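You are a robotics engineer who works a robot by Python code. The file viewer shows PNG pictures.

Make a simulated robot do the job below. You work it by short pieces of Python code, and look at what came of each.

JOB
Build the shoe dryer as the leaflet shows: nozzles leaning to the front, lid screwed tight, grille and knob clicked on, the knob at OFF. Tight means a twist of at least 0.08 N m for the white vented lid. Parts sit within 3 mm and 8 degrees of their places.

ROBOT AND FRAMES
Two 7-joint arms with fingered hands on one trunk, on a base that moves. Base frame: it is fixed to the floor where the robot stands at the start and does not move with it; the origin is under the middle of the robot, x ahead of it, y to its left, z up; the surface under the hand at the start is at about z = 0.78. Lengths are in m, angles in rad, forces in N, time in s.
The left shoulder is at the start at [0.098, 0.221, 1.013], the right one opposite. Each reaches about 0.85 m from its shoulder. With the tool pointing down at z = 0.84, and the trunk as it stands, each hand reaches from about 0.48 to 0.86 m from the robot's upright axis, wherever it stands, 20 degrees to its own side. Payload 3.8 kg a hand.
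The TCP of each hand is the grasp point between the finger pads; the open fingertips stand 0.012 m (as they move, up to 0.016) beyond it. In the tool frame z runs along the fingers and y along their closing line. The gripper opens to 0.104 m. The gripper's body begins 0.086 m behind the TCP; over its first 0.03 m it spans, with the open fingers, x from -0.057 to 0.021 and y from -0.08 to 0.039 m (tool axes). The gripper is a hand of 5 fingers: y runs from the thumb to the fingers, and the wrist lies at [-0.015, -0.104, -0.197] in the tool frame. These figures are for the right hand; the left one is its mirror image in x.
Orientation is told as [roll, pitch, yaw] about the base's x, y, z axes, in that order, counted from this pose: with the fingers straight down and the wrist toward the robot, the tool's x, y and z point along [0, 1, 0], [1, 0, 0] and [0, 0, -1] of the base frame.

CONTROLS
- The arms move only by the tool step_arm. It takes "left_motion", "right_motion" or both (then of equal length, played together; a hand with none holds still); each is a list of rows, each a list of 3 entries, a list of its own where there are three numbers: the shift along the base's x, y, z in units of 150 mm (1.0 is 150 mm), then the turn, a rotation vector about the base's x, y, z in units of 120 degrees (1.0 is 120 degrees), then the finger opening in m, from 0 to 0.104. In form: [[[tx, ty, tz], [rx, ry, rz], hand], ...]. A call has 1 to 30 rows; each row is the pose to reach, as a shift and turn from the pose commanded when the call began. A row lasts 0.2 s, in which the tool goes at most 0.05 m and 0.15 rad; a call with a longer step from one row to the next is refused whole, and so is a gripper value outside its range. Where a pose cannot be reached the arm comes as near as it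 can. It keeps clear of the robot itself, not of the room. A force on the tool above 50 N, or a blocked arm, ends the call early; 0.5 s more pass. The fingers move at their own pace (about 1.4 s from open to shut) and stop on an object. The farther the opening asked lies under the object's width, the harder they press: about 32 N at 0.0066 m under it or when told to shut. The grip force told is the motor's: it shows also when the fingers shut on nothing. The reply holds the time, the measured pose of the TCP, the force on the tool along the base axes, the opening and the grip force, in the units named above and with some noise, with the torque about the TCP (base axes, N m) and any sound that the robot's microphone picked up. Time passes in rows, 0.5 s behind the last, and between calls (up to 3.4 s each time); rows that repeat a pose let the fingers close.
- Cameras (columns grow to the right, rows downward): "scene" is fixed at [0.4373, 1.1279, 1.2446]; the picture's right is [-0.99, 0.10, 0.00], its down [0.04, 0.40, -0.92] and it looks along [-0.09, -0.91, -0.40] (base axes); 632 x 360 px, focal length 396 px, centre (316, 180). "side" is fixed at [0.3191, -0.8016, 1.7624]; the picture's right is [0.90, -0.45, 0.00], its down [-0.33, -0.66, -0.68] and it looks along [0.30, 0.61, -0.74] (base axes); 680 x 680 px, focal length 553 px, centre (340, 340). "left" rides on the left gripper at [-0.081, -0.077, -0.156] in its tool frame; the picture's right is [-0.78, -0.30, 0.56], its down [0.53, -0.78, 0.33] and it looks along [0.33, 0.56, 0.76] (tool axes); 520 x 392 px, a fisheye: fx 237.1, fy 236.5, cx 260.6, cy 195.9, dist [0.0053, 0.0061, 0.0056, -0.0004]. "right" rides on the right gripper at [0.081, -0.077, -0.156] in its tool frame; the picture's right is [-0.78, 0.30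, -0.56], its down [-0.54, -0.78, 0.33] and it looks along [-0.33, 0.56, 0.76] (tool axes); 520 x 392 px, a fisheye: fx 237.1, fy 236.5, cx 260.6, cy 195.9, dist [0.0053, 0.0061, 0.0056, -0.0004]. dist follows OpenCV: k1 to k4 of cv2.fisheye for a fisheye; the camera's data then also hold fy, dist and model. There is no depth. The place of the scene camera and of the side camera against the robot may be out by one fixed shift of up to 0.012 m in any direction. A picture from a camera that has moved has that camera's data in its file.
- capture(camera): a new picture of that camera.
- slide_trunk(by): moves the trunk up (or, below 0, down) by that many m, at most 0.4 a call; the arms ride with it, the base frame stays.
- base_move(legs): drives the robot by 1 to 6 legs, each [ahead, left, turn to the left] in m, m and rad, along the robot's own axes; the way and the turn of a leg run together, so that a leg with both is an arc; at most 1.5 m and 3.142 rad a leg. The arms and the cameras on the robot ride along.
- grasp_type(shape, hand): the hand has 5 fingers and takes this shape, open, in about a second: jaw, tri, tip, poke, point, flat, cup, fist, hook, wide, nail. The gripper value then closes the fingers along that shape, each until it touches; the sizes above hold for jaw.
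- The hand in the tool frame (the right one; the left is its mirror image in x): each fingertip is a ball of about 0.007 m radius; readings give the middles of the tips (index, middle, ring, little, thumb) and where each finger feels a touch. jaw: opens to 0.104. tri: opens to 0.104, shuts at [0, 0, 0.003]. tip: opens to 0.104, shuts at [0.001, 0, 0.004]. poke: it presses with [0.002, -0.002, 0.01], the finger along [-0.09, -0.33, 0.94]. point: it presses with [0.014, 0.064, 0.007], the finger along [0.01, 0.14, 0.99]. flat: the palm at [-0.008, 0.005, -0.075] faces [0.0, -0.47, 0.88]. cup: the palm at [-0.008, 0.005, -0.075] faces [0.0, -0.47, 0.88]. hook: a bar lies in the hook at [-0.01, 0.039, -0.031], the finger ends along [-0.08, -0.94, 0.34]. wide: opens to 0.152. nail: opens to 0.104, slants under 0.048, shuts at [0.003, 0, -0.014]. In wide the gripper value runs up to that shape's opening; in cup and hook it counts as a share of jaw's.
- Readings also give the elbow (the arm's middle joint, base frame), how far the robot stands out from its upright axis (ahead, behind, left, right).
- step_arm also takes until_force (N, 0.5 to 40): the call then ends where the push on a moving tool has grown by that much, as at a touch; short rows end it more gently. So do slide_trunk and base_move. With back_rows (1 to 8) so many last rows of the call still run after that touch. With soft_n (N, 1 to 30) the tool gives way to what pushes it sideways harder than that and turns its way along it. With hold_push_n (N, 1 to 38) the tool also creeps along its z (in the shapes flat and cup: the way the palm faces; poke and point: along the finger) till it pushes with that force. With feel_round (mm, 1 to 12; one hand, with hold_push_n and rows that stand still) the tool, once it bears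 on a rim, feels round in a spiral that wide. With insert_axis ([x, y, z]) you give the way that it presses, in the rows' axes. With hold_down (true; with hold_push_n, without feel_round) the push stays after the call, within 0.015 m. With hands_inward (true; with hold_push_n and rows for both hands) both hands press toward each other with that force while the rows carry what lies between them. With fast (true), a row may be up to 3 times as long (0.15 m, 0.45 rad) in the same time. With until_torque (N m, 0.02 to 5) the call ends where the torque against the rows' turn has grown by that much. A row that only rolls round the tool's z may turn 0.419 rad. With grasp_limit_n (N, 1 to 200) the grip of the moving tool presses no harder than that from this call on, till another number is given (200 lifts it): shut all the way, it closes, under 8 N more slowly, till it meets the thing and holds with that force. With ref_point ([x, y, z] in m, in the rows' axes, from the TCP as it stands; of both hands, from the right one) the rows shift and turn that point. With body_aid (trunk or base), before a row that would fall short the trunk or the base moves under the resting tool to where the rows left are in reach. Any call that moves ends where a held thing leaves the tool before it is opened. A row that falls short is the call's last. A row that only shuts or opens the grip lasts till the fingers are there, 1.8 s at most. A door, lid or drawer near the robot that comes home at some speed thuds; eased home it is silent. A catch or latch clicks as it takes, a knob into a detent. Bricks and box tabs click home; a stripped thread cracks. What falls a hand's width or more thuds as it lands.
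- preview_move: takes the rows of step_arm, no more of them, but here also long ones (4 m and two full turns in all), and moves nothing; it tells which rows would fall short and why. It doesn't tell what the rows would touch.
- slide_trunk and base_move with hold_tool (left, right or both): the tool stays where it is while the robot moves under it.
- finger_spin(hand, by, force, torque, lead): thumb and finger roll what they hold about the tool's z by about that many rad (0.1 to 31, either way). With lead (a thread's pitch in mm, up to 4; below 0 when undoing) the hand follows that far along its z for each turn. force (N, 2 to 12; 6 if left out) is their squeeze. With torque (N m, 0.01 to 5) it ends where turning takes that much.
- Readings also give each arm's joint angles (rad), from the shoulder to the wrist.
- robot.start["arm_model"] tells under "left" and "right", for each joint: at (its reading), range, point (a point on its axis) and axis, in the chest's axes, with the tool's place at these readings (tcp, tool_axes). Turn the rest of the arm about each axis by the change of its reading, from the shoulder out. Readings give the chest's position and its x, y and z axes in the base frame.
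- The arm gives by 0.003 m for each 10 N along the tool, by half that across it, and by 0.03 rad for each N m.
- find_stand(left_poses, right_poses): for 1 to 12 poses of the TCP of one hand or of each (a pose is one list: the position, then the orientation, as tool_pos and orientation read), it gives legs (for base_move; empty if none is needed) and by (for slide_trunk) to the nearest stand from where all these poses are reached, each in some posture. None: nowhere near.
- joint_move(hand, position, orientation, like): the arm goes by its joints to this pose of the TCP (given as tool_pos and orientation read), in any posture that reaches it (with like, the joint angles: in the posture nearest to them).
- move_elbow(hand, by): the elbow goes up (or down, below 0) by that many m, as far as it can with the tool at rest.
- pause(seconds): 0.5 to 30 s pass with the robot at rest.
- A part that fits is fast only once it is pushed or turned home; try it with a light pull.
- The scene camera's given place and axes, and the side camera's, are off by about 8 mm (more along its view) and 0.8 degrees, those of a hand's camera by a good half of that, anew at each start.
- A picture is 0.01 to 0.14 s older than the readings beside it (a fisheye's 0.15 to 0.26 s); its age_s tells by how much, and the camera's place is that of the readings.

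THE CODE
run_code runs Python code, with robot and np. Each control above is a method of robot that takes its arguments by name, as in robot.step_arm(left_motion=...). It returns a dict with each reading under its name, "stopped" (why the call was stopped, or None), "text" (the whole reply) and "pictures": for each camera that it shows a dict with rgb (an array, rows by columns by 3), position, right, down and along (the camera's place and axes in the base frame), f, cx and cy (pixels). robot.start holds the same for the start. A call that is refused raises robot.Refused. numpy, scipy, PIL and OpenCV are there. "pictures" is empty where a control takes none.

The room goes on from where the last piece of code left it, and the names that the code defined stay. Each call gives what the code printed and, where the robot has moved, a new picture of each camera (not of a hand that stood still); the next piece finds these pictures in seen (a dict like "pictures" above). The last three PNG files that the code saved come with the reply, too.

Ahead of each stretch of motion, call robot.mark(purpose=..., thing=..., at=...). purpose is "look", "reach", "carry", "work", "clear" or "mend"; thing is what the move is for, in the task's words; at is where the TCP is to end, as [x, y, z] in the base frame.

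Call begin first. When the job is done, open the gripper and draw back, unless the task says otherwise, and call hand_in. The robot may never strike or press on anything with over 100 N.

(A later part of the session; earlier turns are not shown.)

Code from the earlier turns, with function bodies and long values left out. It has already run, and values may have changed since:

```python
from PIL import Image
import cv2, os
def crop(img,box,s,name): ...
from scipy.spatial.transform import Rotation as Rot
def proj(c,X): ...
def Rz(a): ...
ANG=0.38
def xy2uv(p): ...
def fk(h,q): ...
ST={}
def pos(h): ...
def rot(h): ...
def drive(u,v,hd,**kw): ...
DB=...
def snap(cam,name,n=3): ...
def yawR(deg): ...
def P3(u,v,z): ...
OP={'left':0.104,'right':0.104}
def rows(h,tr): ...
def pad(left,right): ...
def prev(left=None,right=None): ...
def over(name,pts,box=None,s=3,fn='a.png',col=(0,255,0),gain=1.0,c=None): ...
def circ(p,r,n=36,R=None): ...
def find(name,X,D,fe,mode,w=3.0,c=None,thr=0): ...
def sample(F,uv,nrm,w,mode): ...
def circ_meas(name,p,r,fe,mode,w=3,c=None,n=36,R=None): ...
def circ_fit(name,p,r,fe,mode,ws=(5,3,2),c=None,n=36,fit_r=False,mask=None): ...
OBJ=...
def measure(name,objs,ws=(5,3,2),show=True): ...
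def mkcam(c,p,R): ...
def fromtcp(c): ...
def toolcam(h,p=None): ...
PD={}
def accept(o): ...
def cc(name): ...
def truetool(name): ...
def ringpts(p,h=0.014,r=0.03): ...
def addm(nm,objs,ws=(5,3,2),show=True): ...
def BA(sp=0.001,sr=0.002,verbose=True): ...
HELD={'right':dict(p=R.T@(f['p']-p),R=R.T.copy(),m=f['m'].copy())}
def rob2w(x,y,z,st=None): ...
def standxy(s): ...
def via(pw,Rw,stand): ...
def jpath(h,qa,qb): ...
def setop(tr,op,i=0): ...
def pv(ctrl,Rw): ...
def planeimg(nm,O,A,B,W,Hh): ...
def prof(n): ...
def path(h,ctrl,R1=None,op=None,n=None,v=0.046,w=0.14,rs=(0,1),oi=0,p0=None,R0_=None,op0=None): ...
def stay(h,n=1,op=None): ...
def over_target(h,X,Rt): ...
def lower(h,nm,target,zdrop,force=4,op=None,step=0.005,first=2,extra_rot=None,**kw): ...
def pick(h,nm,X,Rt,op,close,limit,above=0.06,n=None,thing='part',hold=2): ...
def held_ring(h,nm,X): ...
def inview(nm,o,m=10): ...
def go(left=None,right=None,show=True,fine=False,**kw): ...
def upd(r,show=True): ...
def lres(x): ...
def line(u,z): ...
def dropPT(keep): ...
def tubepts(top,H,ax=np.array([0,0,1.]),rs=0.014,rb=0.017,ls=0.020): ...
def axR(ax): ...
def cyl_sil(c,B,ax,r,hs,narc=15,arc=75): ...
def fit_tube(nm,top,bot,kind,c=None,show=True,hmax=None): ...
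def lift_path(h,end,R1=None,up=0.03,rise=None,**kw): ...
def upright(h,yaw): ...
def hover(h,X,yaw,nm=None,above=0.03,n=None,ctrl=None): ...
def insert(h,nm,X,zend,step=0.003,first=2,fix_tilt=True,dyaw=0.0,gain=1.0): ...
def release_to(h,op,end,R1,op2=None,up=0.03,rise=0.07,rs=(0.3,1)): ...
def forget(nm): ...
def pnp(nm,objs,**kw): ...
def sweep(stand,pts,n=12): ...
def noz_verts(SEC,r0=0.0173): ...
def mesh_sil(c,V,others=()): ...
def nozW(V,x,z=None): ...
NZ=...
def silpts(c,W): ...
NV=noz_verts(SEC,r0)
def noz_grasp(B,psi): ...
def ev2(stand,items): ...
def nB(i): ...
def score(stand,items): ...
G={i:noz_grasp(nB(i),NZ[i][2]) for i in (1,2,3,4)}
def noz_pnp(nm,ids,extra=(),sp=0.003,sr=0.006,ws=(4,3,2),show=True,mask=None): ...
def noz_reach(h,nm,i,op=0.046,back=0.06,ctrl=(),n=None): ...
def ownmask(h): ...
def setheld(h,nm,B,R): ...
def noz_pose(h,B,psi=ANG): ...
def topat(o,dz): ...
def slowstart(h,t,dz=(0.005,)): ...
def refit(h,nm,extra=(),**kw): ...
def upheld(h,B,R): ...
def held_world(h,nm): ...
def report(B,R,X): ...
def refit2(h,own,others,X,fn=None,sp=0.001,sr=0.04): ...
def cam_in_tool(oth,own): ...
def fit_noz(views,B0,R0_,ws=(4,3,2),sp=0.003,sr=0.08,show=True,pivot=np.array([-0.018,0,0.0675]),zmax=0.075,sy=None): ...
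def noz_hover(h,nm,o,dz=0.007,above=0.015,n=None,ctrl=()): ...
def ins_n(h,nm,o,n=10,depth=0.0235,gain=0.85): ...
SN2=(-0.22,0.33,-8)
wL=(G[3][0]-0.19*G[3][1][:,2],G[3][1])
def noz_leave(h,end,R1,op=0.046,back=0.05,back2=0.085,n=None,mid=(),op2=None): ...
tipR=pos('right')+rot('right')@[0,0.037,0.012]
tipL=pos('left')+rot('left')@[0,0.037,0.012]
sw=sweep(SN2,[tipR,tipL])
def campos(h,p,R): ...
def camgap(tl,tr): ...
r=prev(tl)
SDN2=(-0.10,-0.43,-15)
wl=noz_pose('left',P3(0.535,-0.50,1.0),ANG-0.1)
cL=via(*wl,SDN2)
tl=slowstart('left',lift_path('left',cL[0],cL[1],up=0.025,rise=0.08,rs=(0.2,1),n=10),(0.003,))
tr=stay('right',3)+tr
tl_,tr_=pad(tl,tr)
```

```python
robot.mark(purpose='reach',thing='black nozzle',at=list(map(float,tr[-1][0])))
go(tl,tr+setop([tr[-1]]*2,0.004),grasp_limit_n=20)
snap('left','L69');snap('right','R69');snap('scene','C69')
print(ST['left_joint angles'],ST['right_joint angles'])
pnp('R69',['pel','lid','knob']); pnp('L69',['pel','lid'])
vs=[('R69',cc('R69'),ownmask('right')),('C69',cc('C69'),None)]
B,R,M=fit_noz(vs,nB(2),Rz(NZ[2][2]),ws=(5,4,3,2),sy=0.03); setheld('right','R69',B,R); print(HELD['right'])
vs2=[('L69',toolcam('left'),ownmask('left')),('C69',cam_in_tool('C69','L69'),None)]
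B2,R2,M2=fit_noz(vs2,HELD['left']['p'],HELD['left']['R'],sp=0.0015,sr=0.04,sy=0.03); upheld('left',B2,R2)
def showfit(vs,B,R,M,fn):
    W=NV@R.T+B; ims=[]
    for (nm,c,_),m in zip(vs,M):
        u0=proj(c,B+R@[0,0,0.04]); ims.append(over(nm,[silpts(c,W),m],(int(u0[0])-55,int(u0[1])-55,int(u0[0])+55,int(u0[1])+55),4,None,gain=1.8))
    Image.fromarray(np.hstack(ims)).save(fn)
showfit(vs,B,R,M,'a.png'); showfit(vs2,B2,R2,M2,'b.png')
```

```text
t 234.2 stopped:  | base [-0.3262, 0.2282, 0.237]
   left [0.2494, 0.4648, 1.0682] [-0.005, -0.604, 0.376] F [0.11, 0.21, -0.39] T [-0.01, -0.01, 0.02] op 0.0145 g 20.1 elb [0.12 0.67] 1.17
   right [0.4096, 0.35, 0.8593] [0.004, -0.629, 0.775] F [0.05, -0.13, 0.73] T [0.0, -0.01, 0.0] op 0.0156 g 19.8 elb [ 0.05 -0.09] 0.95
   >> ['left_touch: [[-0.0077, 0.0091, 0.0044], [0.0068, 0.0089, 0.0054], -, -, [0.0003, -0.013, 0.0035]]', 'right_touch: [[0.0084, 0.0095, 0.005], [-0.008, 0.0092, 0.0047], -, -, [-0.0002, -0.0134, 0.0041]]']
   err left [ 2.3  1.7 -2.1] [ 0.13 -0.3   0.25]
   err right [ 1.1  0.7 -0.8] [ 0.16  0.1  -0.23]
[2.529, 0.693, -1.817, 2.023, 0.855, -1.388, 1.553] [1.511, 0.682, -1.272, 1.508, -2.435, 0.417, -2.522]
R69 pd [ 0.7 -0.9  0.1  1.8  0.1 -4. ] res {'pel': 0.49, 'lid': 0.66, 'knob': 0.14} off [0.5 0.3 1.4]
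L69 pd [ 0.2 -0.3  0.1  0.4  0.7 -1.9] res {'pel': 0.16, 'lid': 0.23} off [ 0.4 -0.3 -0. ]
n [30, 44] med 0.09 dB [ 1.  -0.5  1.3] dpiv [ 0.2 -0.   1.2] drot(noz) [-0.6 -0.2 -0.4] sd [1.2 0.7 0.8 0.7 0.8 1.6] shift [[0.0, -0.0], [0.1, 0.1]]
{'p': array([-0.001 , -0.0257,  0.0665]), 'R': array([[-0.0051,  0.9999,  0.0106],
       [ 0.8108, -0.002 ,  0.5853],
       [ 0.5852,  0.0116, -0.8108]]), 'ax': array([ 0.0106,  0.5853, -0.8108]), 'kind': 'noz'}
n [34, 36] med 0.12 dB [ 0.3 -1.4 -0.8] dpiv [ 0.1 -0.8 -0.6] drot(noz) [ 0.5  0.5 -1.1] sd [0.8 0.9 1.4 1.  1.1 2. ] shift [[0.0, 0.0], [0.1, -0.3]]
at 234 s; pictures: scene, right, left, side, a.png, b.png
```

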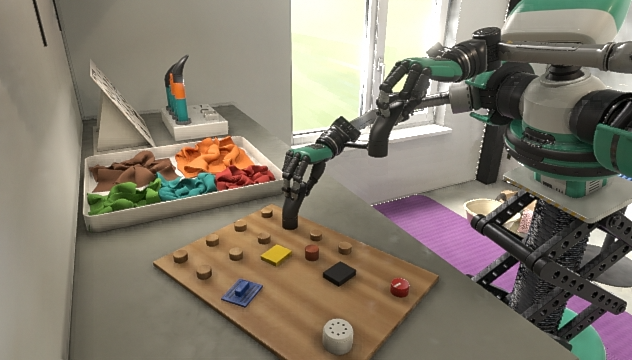

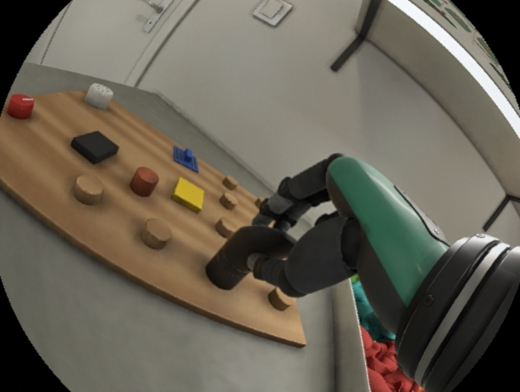

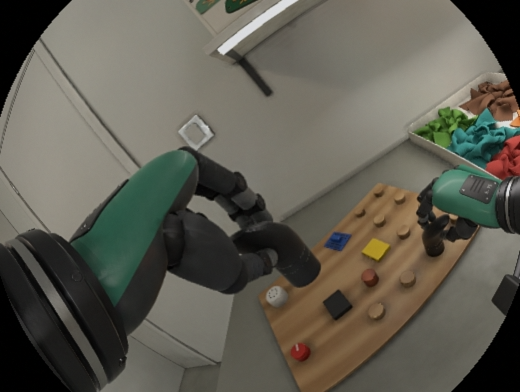

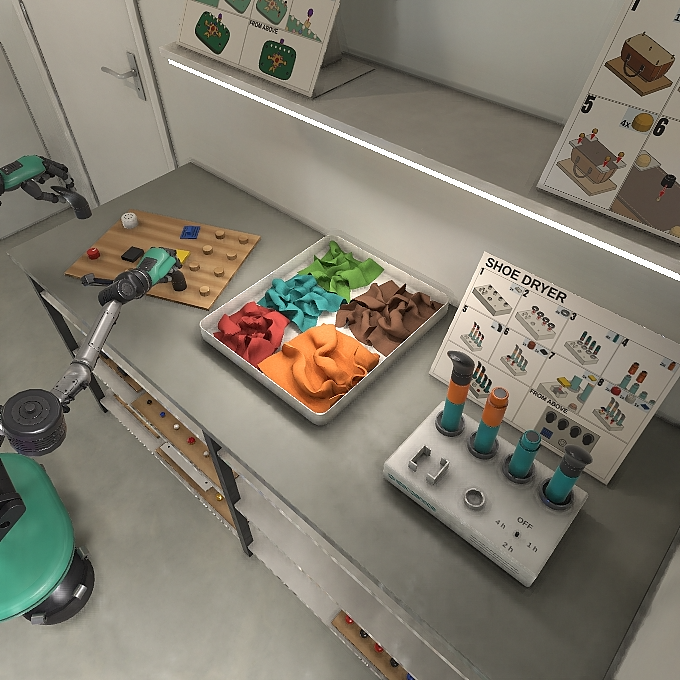

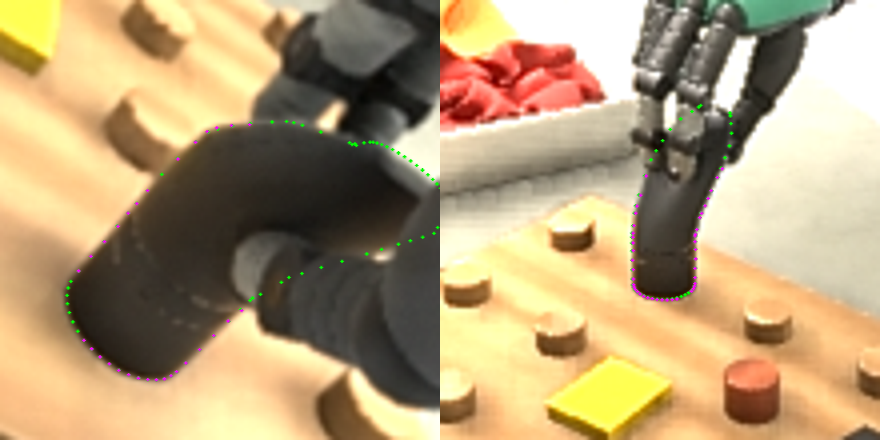

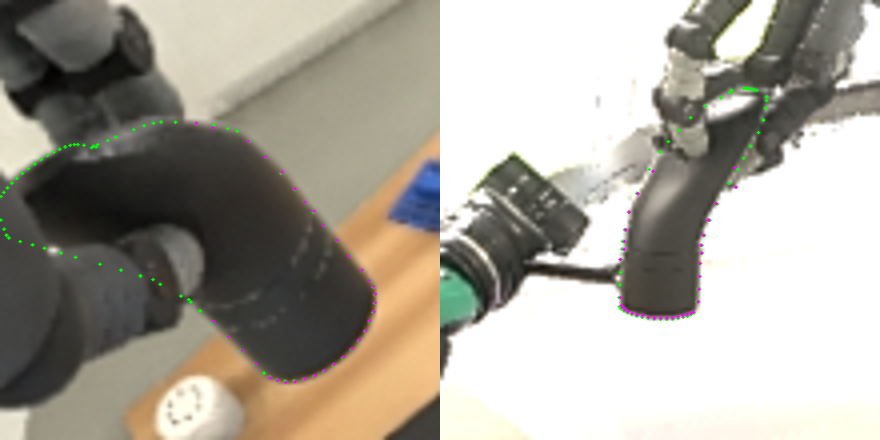

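```python
wr=noz_pose('right',P3(0.505,-0.765,0.975)); cR=via(*wr,SDN2); print(xy2uv(cR[0]),cR[0][2],xy2uv(pos('right')))
tr=slowstart('right',lift_path('right',cR[0],cR[1],up=0.025,rise=0.08,rs=(0.2,1),n=9),(0.003,))
print(camgap(stay('left',1),tr))
backR=cR[0]+cR[1]@HELD['right']['p']+Rz(ST['robot x, y, heading'][2]+0.26)@[0.02,0,0]
sw=sweep(SDN2,[backR,pos('left')+rot('left')@HELD['left']['p']]); print(np.round(sw,3))
r=prev(None,tr)
if 'every row is in reach' in r['text'] and sw[:,0].max()<0.535:
    robot.mark(purpose='carry',thing='black nozzle',at=list(map(float,wr[0])))
    go(None,tr)
    snap('right','R70');snap('scene','C70')
    drive(*SDN2)
    snap('left','L71');snap('right','R71');snap('side','S71')
```

```text
[0.4042 0.07  ] 1.0439952106877368 [0.5102 0.1731]
[0.238 0.229 0.198 0.165 0.141 0.128 0.126 0.129 0.132 0.132]
[[ 0.442  0.074  0.422  0.34 ]
 [ 0.454 -0.002  0.437  0.264]
 [ 0.465 -0.077  0.45   0.188]
 [ 0.475 -0.154  0.463  0.112]
 [ 0.484 -0.23   0.475  0.036]
 [ 0.492 -0.306  0.487 -0.04 ]
 [ 0.5   -0.382  0.497 -0.116]
 [ 0.506 -0.459  0.507 -0.193]
 [ 0.512 -0.535  0.515 -0.269]
 [ 0.517 -0.612  0.523 -0.346]
 [ 0.522 -0.688  0.53  -0.422]
 [ 0.525 -0.765  0.537 -0.499]]
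preview 10 every row is in reach
right fingertips at the last pose, as now bent (base frame): [[0.357, 0.229, 1.048], [0.366, 0.213, 1.048], [0.326, 0.173, 1.089], [0.328, 0.161, 1.094], [0.338, 0.209, 1.03]]
t 236.5 stopped:  | base [-0.3262, 0.2282, 0.237]
   left [0.2495, 0.4648, 1.0681] [-0.005, -0.604, 0.376] F [-0.4, -0.7, 0.2] T [0.0, 0.01, -0.04] op 0.0146 g 20.2 elb [0.12 0.67] 1.17
   right [0.3522, 0.2159, 1.0428] [0.013, -0.629, 0.501] F [0.0, -0.1, 0.5] T [-0.02, -0.02, -0.03] op 0.0151 g 19.5 elb [-0.03 -0.16] 1.02
   >> ['left_touch: [[-0.0065, 0.0093, 0.0046], [0.0076, 0.0087, 0.0048], -, -, [0.0, -0.0132, 0.0047]]', 'right_touch: [[0.0084, 0.0087, 0.0045], [-0.0072, 0.0089, 0.0039], -, -, [-0.0002, -0.0139, 0.0044]]']
   err right [ 2.8  1.  -1.2] [ 0.1  -0.19  0.27]
leg [ 0.2694 -0.724 ] -0.11879938779914939 goal [ 0.0666 -0.4364] 0.1182006122008506
t 241.0 stopped:  | base [0.0697, -0.4288, 0.124]
   left [0.6691, -0.2634, 1.0697] [-0.005, -0.603, 0.258] F [0.4, 0.6, -0.8] T [-0.02, -0.01, 0.01] op 0.0146 g 20.0 elb [ 0.28 -0.13] 1.17
   right [0.7411, -0.5209, 1.0429] [0.007, -0.628, 0.386] F [0.0, -0.2, -0.3] T [0.01, 0.0, -0.01] op 0.0142 g 20.3 elb [ 0.04 -0.94] 1.02
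   >> ['left_touch: [[-0.0067, 0.009, 0.0055], [0.0076, 0.0091, 0.0052], -, -, [0.0015, -0.0126, 0.0039]]', 'right_touch: [[0.0087, 0.0085, 0.005], [-0.0088, 0.0085, 0.0049], -, -, [-0.0001, -0.014, 0.004]]']
at 241 s; pictures: scene, right, left, side
```

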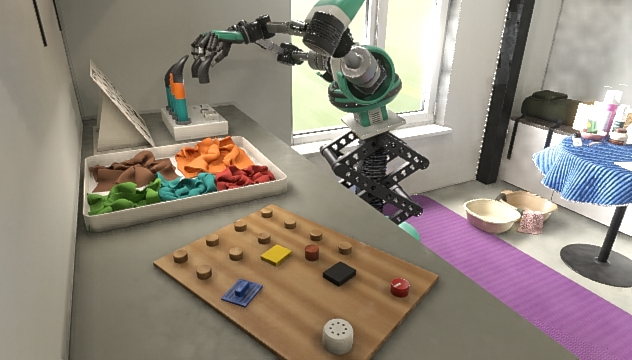

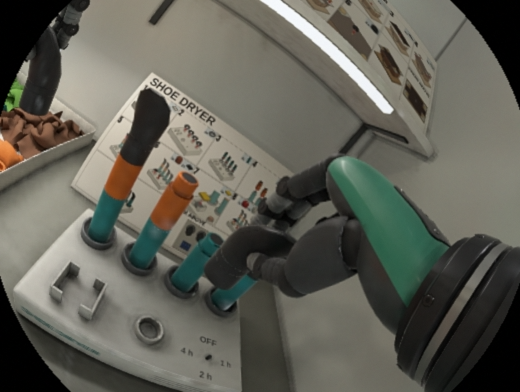

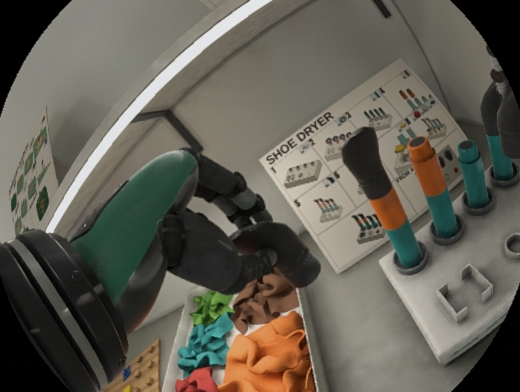

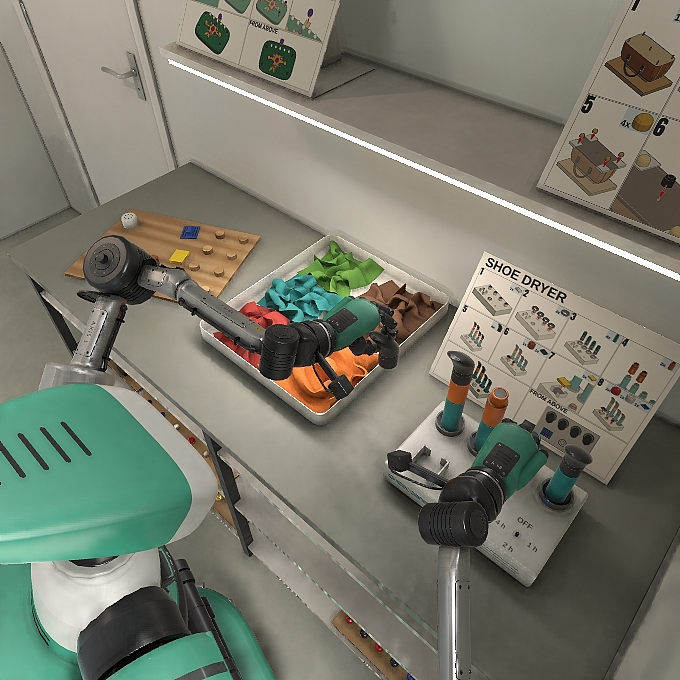

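```python
pnp('R71',['O2','cup']); pnp('L71',['O2','T3']); pnp('R70',['pel','lid'])
vs=[('R70',toolcam('right'),ownmask('right')),('R71',toolcam('right'),ownmask('right')),('C70',cam_in_tool('C70','R70'),None)]
B,R,M=fit_noz(vs,HELD['right']['p'],HELD['right']['R'],sp=0.0015,sr=0.04,sy=0.03); upheld('right',B,R); showfit(vs,B,R,M,'a.png'); print(HELD['right'])
report(*held_world('right','R71'),OBJ['T3'][1])
tr=noz_hover('right','R71','T3',above=0.02,n=7)
print([np.round(xy2uv(t[0]),3).tolist()+[round(t[0][2],3)] for t in tr])
robot.mark(purpose='carry',thing='black nozzle',at=list(map(float,tr[-1][0])))
go(None,tr)
snap('right','R72');snap('left','L72')
pnp('R72',['O2','cup']); report(*held_world('right','R72'),OBJ['T3'][1])
crop(DB['R72']['rgb'],(40,100,340,392),3,'b.png')
```

```text
R71 pd [ 0.2 -0.2  0.1  0.5  1.   1.2] res {'O2': 0.03, 'cup': 0.03} off [ 0.3 -0.1  0.4]
L71 pd [ 0.3  0.4  0.7 -1.6 -3.2  1.1] res {'O2': 0.12, 'T3': 0.16} off [-0.   0.9 -0.5]
R70 pd [-0.3 -1.   0.2  3.6 -0.4  0.1] res {'pel': 0.62, 'lid': 0.69} off [0.4 1.5 0.9]
n [33, 12, 34] med 0.16 dB [ 1.  -0.  -0.3] dpiv [ 0.9 -0.8 -0.6] drot(noz) [ 0.1 -0.7  0.1] sd [0.8 0.9 1.5 0.9 0.9 1.2] shift [[0.0, -0.0], [-0.0, 0.0], [0.2, -0.6]]
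{'p': array([ 0.    , -0.0258,  0.0662]), 'R': array([[-0.0029,  1.    ,  0.0089],
       [ 0.8176, -0.0028,  0.5757],
       [ 0.5757,  0.0089, -0.8176]]), 'ax': array([ 0.0089,  0.5757, -0.8176]), 'kind': 'noz'}
   base-target [-89.7 -31.7  26.7] rot err deg [ 0.2 -0.9  0.4]
[[0.503, -0.759, np.float64(1.043)], [0.526, -0.76, np.float64(1.042)], [0.549, -0.761, np.float64(1.041)], [0.571, -0.762, np.float64(1.037)], [0.586, -0.762, np.float64(1.031)], [0.591, -0.762, np.float64(1.025)], [0.591, -0.763, np.float64(1.023)]]
t 243.0 stopped:  | base [0.0696, -0.4287, 0.124]
   left [0.6689, -0.2626, 1.0694] [-0.005, -0.603, 0.258] F [-0.6, 0.2, -0.1] T [-0.02, -0.01, -0.03] op 0.0145 g 20.3 elb [ 0.29 -0.13] 1.17
   right [0.8353, -0.4859, 1.0233] [0.016, -0.613, 0.378] F [-0.4, 1.0, 0.6] T [-0.01, 0.02, -0.04] op 0.0142 g 19.8 elb [ 0.11 -0.9 ] 1.01
   >> ['left_touch: [[-0.0066, 0.0089, 0.0055], [0.0084, 0.0093, 0.0055], -, -, [0.0007, -0.0133, 0.0043]]', 'right_touch: [[0.0077, 0.0097, 0.0047], [-0.0083, 0.0088, 0.0046], -, -, [-0.0002, -0.0138, 0.0045]]']
   err right [ 3.4  2.9 -0.2] [0.27 0.06 0.21]
R72 pd [ 0.4  1.   0.1 -1.9  0.8 -0.7] res {'O2': 0.03} off [-0.1 -1.3 -0.7]
   base-target [2.8 1.9 5.7] rot err deg [0.1 0.2 0.2]
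at 243 s; pictures: scene, right, side, a.png, b.png
```

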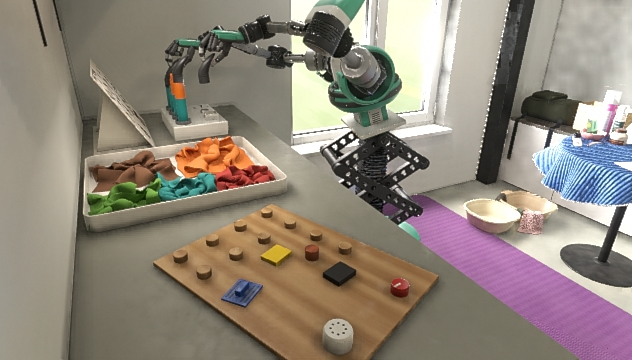

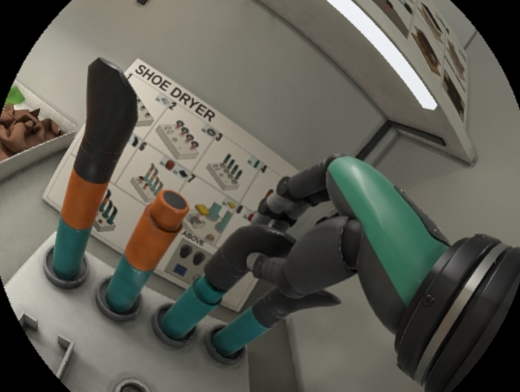

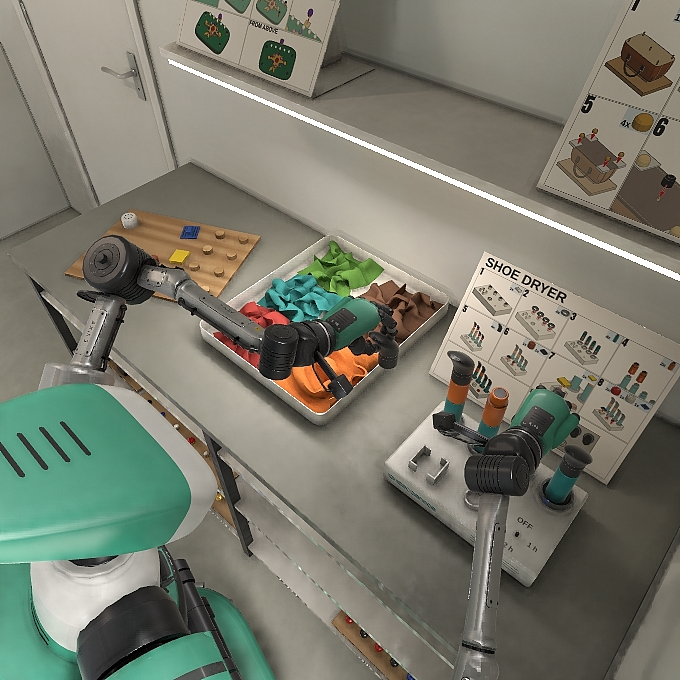

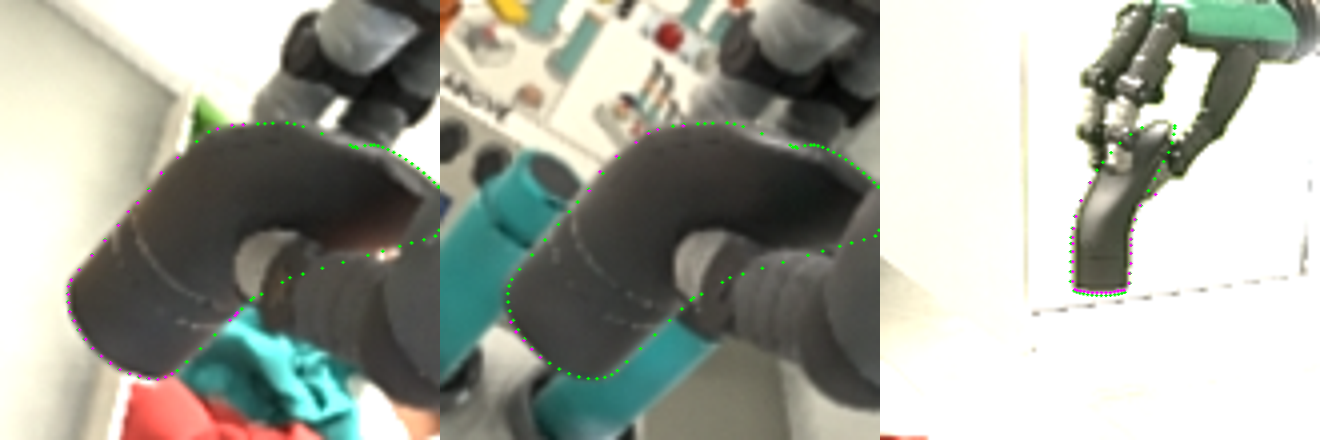

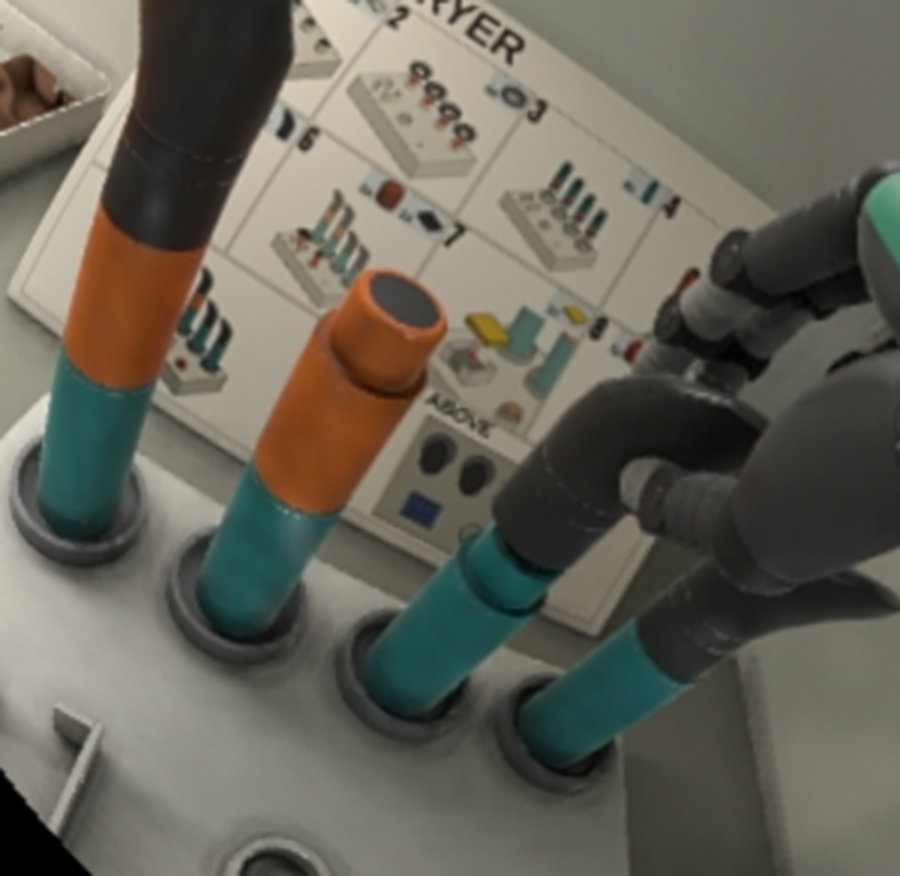

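```python
def ins2(h,nm,X,zend,gain=0.8,zs=(0.0015,0.004,0.007),step=0.004,dR=None):
    p,R=truetool(nm); cur=p+R@HELD[h]['p']; d=(np.array(X)-cur)*gain; zd=cur[2]-zend; print('offset',np.round(d*1000,1),'drop',round(zd,4))
    Z=[z for z in zs if z<zd]; Z+=list(np.linspace(Z[-1],zd,int(np.ceil((zd-Z[-1])/step))+1)[1:]); dR=np.eye(3) if dR is None else dR
    arm=R@HELD[h]['p']; sh=np.r_[d[:2],0]+arm-dR@arm; rv=Rot.from_matrix(dR).as_rotvec()
    return [(pos(h)+sh*min(1,0.7+0.3*i)-[0,0,z],Rot.from_rotvec(rv*min(1,0.7+0.3*i)).as_matrix()@rot(h),OP[h]) for i,z in enumerate(Z)]
tr=ins2('right','R72',OBJ['T3'][1],OBJ['T3'][1][2]-0.0235,gain=0.75)
robot.mark(purpose='work',thing='black nozzle',at=list(map(float,tr[-1][0])))
z0=pos('right')[2]; r=go(None,tr,fine=True,until_force=8); print('down',z0-pos('right')[2])
snap('right','R73'); pnp('R73',['O2','cup']); report(*held_world('right','R73'),OBJ['T3'][1])
crop(DB['R73']['rgb'],(40,100,340,392),3,'b.png')
```

```text
offset [-2.1 -1.4 -4.3] drop 0.0292
t 245.2 stopped:  | base [0.0696, -0.4287, 0.124]
   left [0.6675, -0.2622, 1.0692] [-0.005, -0.603, 0.258] F [0.0, -0.6, 0.3] T [0.0, -0.03, -0.01] op 0.0141 g 20.2 elb [ 0.29 -0.13] 1.17
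   right [0.8307, -0.489, 0.9977] [0.013, -0.62, 0.378] F [-0.5, 0.0, 4.4] T [0.0, -0.09, -0.01] op 0.0143 g 19.9 elb [ 0.1  -0.91] 1.0
   >> ['left_touch: [[-0.0095, 0.0076, 0.0052], [0.0083, 0.009, 0.0044], -, -, [0.0014, -0.0132, 0.0042]]', 'right_touch: [[0.0077, 0.0089, 0.0052], [-0.0066, 0.0101, 0.0063], -, -, [0.0003, -0.0137, 0.0038]]']
   err right [-2.5 -1.7  3.6] [ 0.02 -0.42 -0.1 ]
down 0.025600000000000067
R73 pd [ 0.6 -0.   0.2  0.1  1.4  0.1] res {'O2': 0.02} off [ 0.4 -0.6  0.5]
   base-target [ -0.7  -0.5 -18.6] rot err deg [ 0.2 -0.4  0.1]
at 245 s; pictures: scene, right, side, b.png
```

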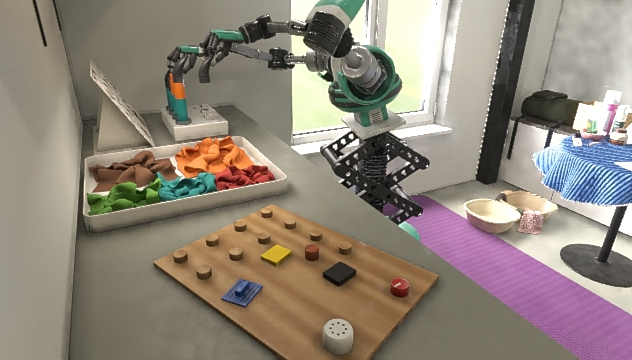

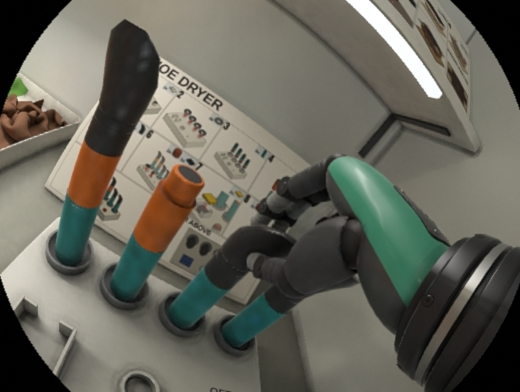

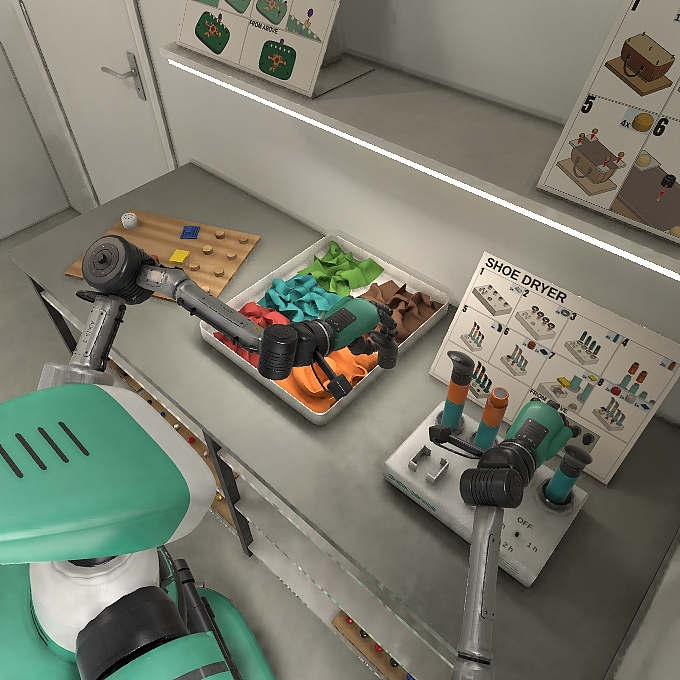

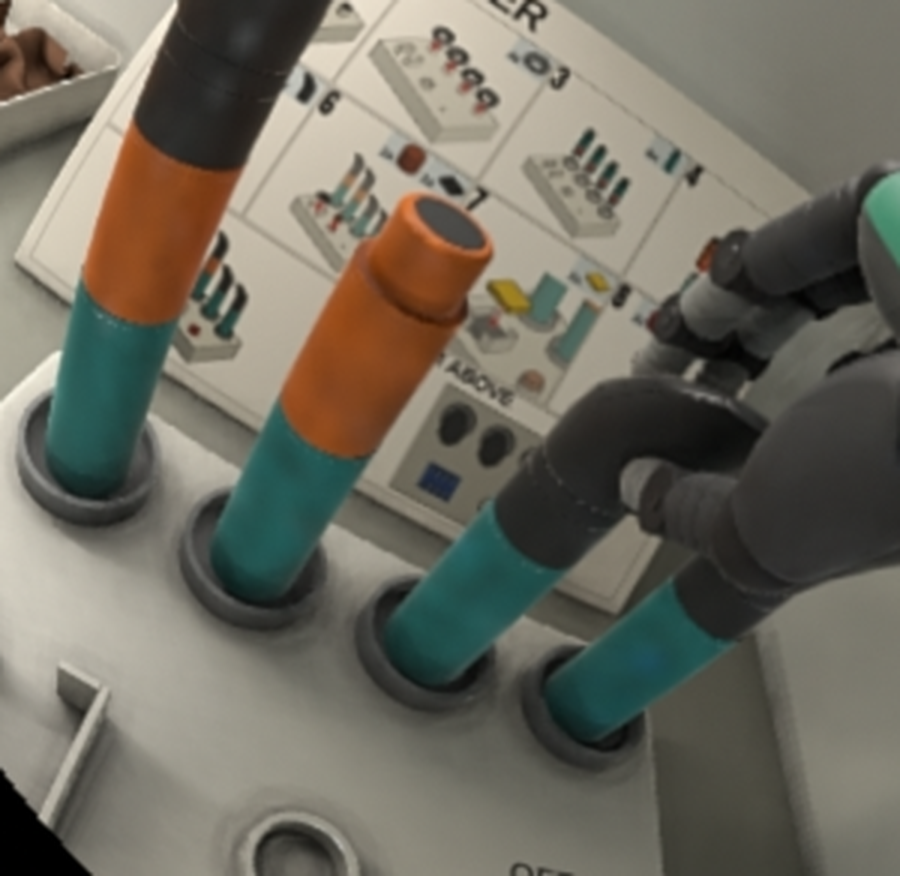

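```python
PARTS={'blk':np.array([0.34,0.545,0.795]),'yel':np.array([0.455,0.478,0.795]),'gr':np.array([0.513,0.578,0.795]),'knob':OBJ['knob'][1],'lid':OBJ['lid'][1],'pel':OBJ['pel'][1]}
for k,X in PARTS.items():
    L=[]
    for nm in DB:
        c=cc(nm); uv=proj(c,X); H_,W_=DB[nm]['rgb'].shape[:2]; d=X-np.asarray(c['position'])
        if not(25<uv[0]<W_-25 and 25<uv[1]<H_-25) or d@np.asarray(c['along'])<0: continue
        if c.get('model')=='fisheye':
            if np.hypot(uv[0]-260.6,uv[1]-195.9)>250: continue
            x=uv[0] if DB[nm]['cam']=='left' else 521-uv[0]
            if x<290 and uv[1]>130: continue
        L.append((np.linalg.norm(d)/c['f']*1000,nm,nm in PD))
    L.sort(); PARTS[k]=(X,L[:14]); print(k,[(round(a,2),b,c_) for a,b,c_ in L[:14]])
for k,fn in(('blk','a.png'),('yel','b.png'),('gr','c.png')):
    X,L=PARTS[k]; ims=[]
    for _,nm,_ in L[:12]:
        u0=proj(cc(nm),X); im=over(nm,[],(int(u0[0])-45,int(u0[1])-45,int(u0[0])+45,int(u0[1])+45),4,None,gain=1.5); cv2.putText(im,nm,(5,20),0,0.7,(255,255,255),2); ims.append(im)
    Image.fromarray(np.vstack([np.hstack(ims[i:i+4]) for i in(0,4,8)])).save(fn)
```

```text
blk [(np.float64(0.68), 'R4', True), (np.float64(0.69), 'R5', True), (np.float64(0.73), 'R3', True), (np.float64(0.78), 'L7', True), (np.float64(1.0), 'R2', True), (np.float64(1.21), 'L6', True), (np.float64(1.26), 'R69', True), (np.float64(1.42), 'R61', True), (np.float64(1.49), 'L16', True), (np.float64(1.6), 'L42', False), (np.float64(1.61), 'L29', True), (np.float64(1.62), 'R16', True), (np.float64(1.64), 'L52', True), (np.float64(1.73), 'R6', True)]
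yel [(np.float64(1.0), 'R52', True), (np.float64(1.07), 'R30', True), (np.float64(1.12), 'L40', True), (np.float64(1.12), 'R42', False), (np.float64(1.14), 'L7', True), (np.float64(1.14), 'L28', True), (np.float64(1.17), 'L17', True), (np.float64(1.22), 'R51', True), (np.float64(1.27), 'R29', True), (np.float64(1.28), 'R41', True), (np.float64(1.31), 'L61', True), (np.float64(1.32), 'R69', True), (np.float64(1.32), 'R20', False), (np.float64(1.33), 'L68', True)]
gr [(np.float64(1.1), 'R42', False), (np.float64(1.17), 'R30', True), (np.float64(1.27), 'R52', True), (np.float64(1.27), 'R41', True), (np.float64(1.32), 'L7', True), (np.float64(1.35), 'R29', True), (np.float64(1.41), 'R20', False), (np.float64(1.45), 'R51', True), (np.float64(1.5), 'L39', True), (np.float64(1.5), 'L17', True), (np.float64(1.61), 'L6', True), (np.float64(1.71), 'R16', True), (np.float64(1.74), 'R69', True), (np.float64(1.75), 'L61', True)]
knob [(np.float64(0.67), 'L7', True), (np.float64(1.12), 'L6', True), (np.float64(1.35), 'L2', True), (np.float64(1.51), 'L42', False), (np.float64(1.57), 'L29', True), (np.float64(1.67), 'L52', True), (np.float64(1.82), 'C0', False), (np.float64(1.82), 'C1', False), (np.float64(1.82), 'C2', False), (np.float64(1.82), 'C28', False), (np.float64(1.82), 'C3', False), (np.float64(1.82), 'C4', False), (np.float64(1.82), 'C5', False), (np.float64(1.82), 'C50', False)]
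lid [(np.float64(0.68), 'R19', True), (np.float64(0.89), 'R4', True), (np.float64(0.9), 'R5', True), (np.float64(0.92), 'R3', True), (np.float64(0.93), 'R18', True), (np.float64(1.12), 'R2', True), (np.float64(1.47), 'L2', True), (np.float64(1.55), 'C0', False), (np.float64(1.55), 'C1', False), (np.float64(1.55), 'C2', False), (np.float64(1.55), 'C28', False), (np.float64(1.55), 'C3', False), (np.float64(1.55), 'C4', False), (np.float64(1.55), 'C5', False)]
pel [(np.float64(0.87), 'L7', True), (np.float64(0.92), 'L17', True), (np.float64(0.95), 'R52', True), (np.float64(1.0), 'R2', True), (np.float64(1.12), 'R69', True), (np.float64(1.13), 'L61', True), (np.float64(1.17), 'R51', True), (np.float64(1.21), 'R61', True), (np.float64(1.25), 'L6', True), (np.float64(1.29), 'R20', False), (np.float64(1.43), 'R16', True), (np.float64(1.45), 'L16', True), (np.float64(1.53), 'R6', True), (np.float64(1.55), 'L52', True)]
at 245 s; pictures: a.png, b.png, c.png
```

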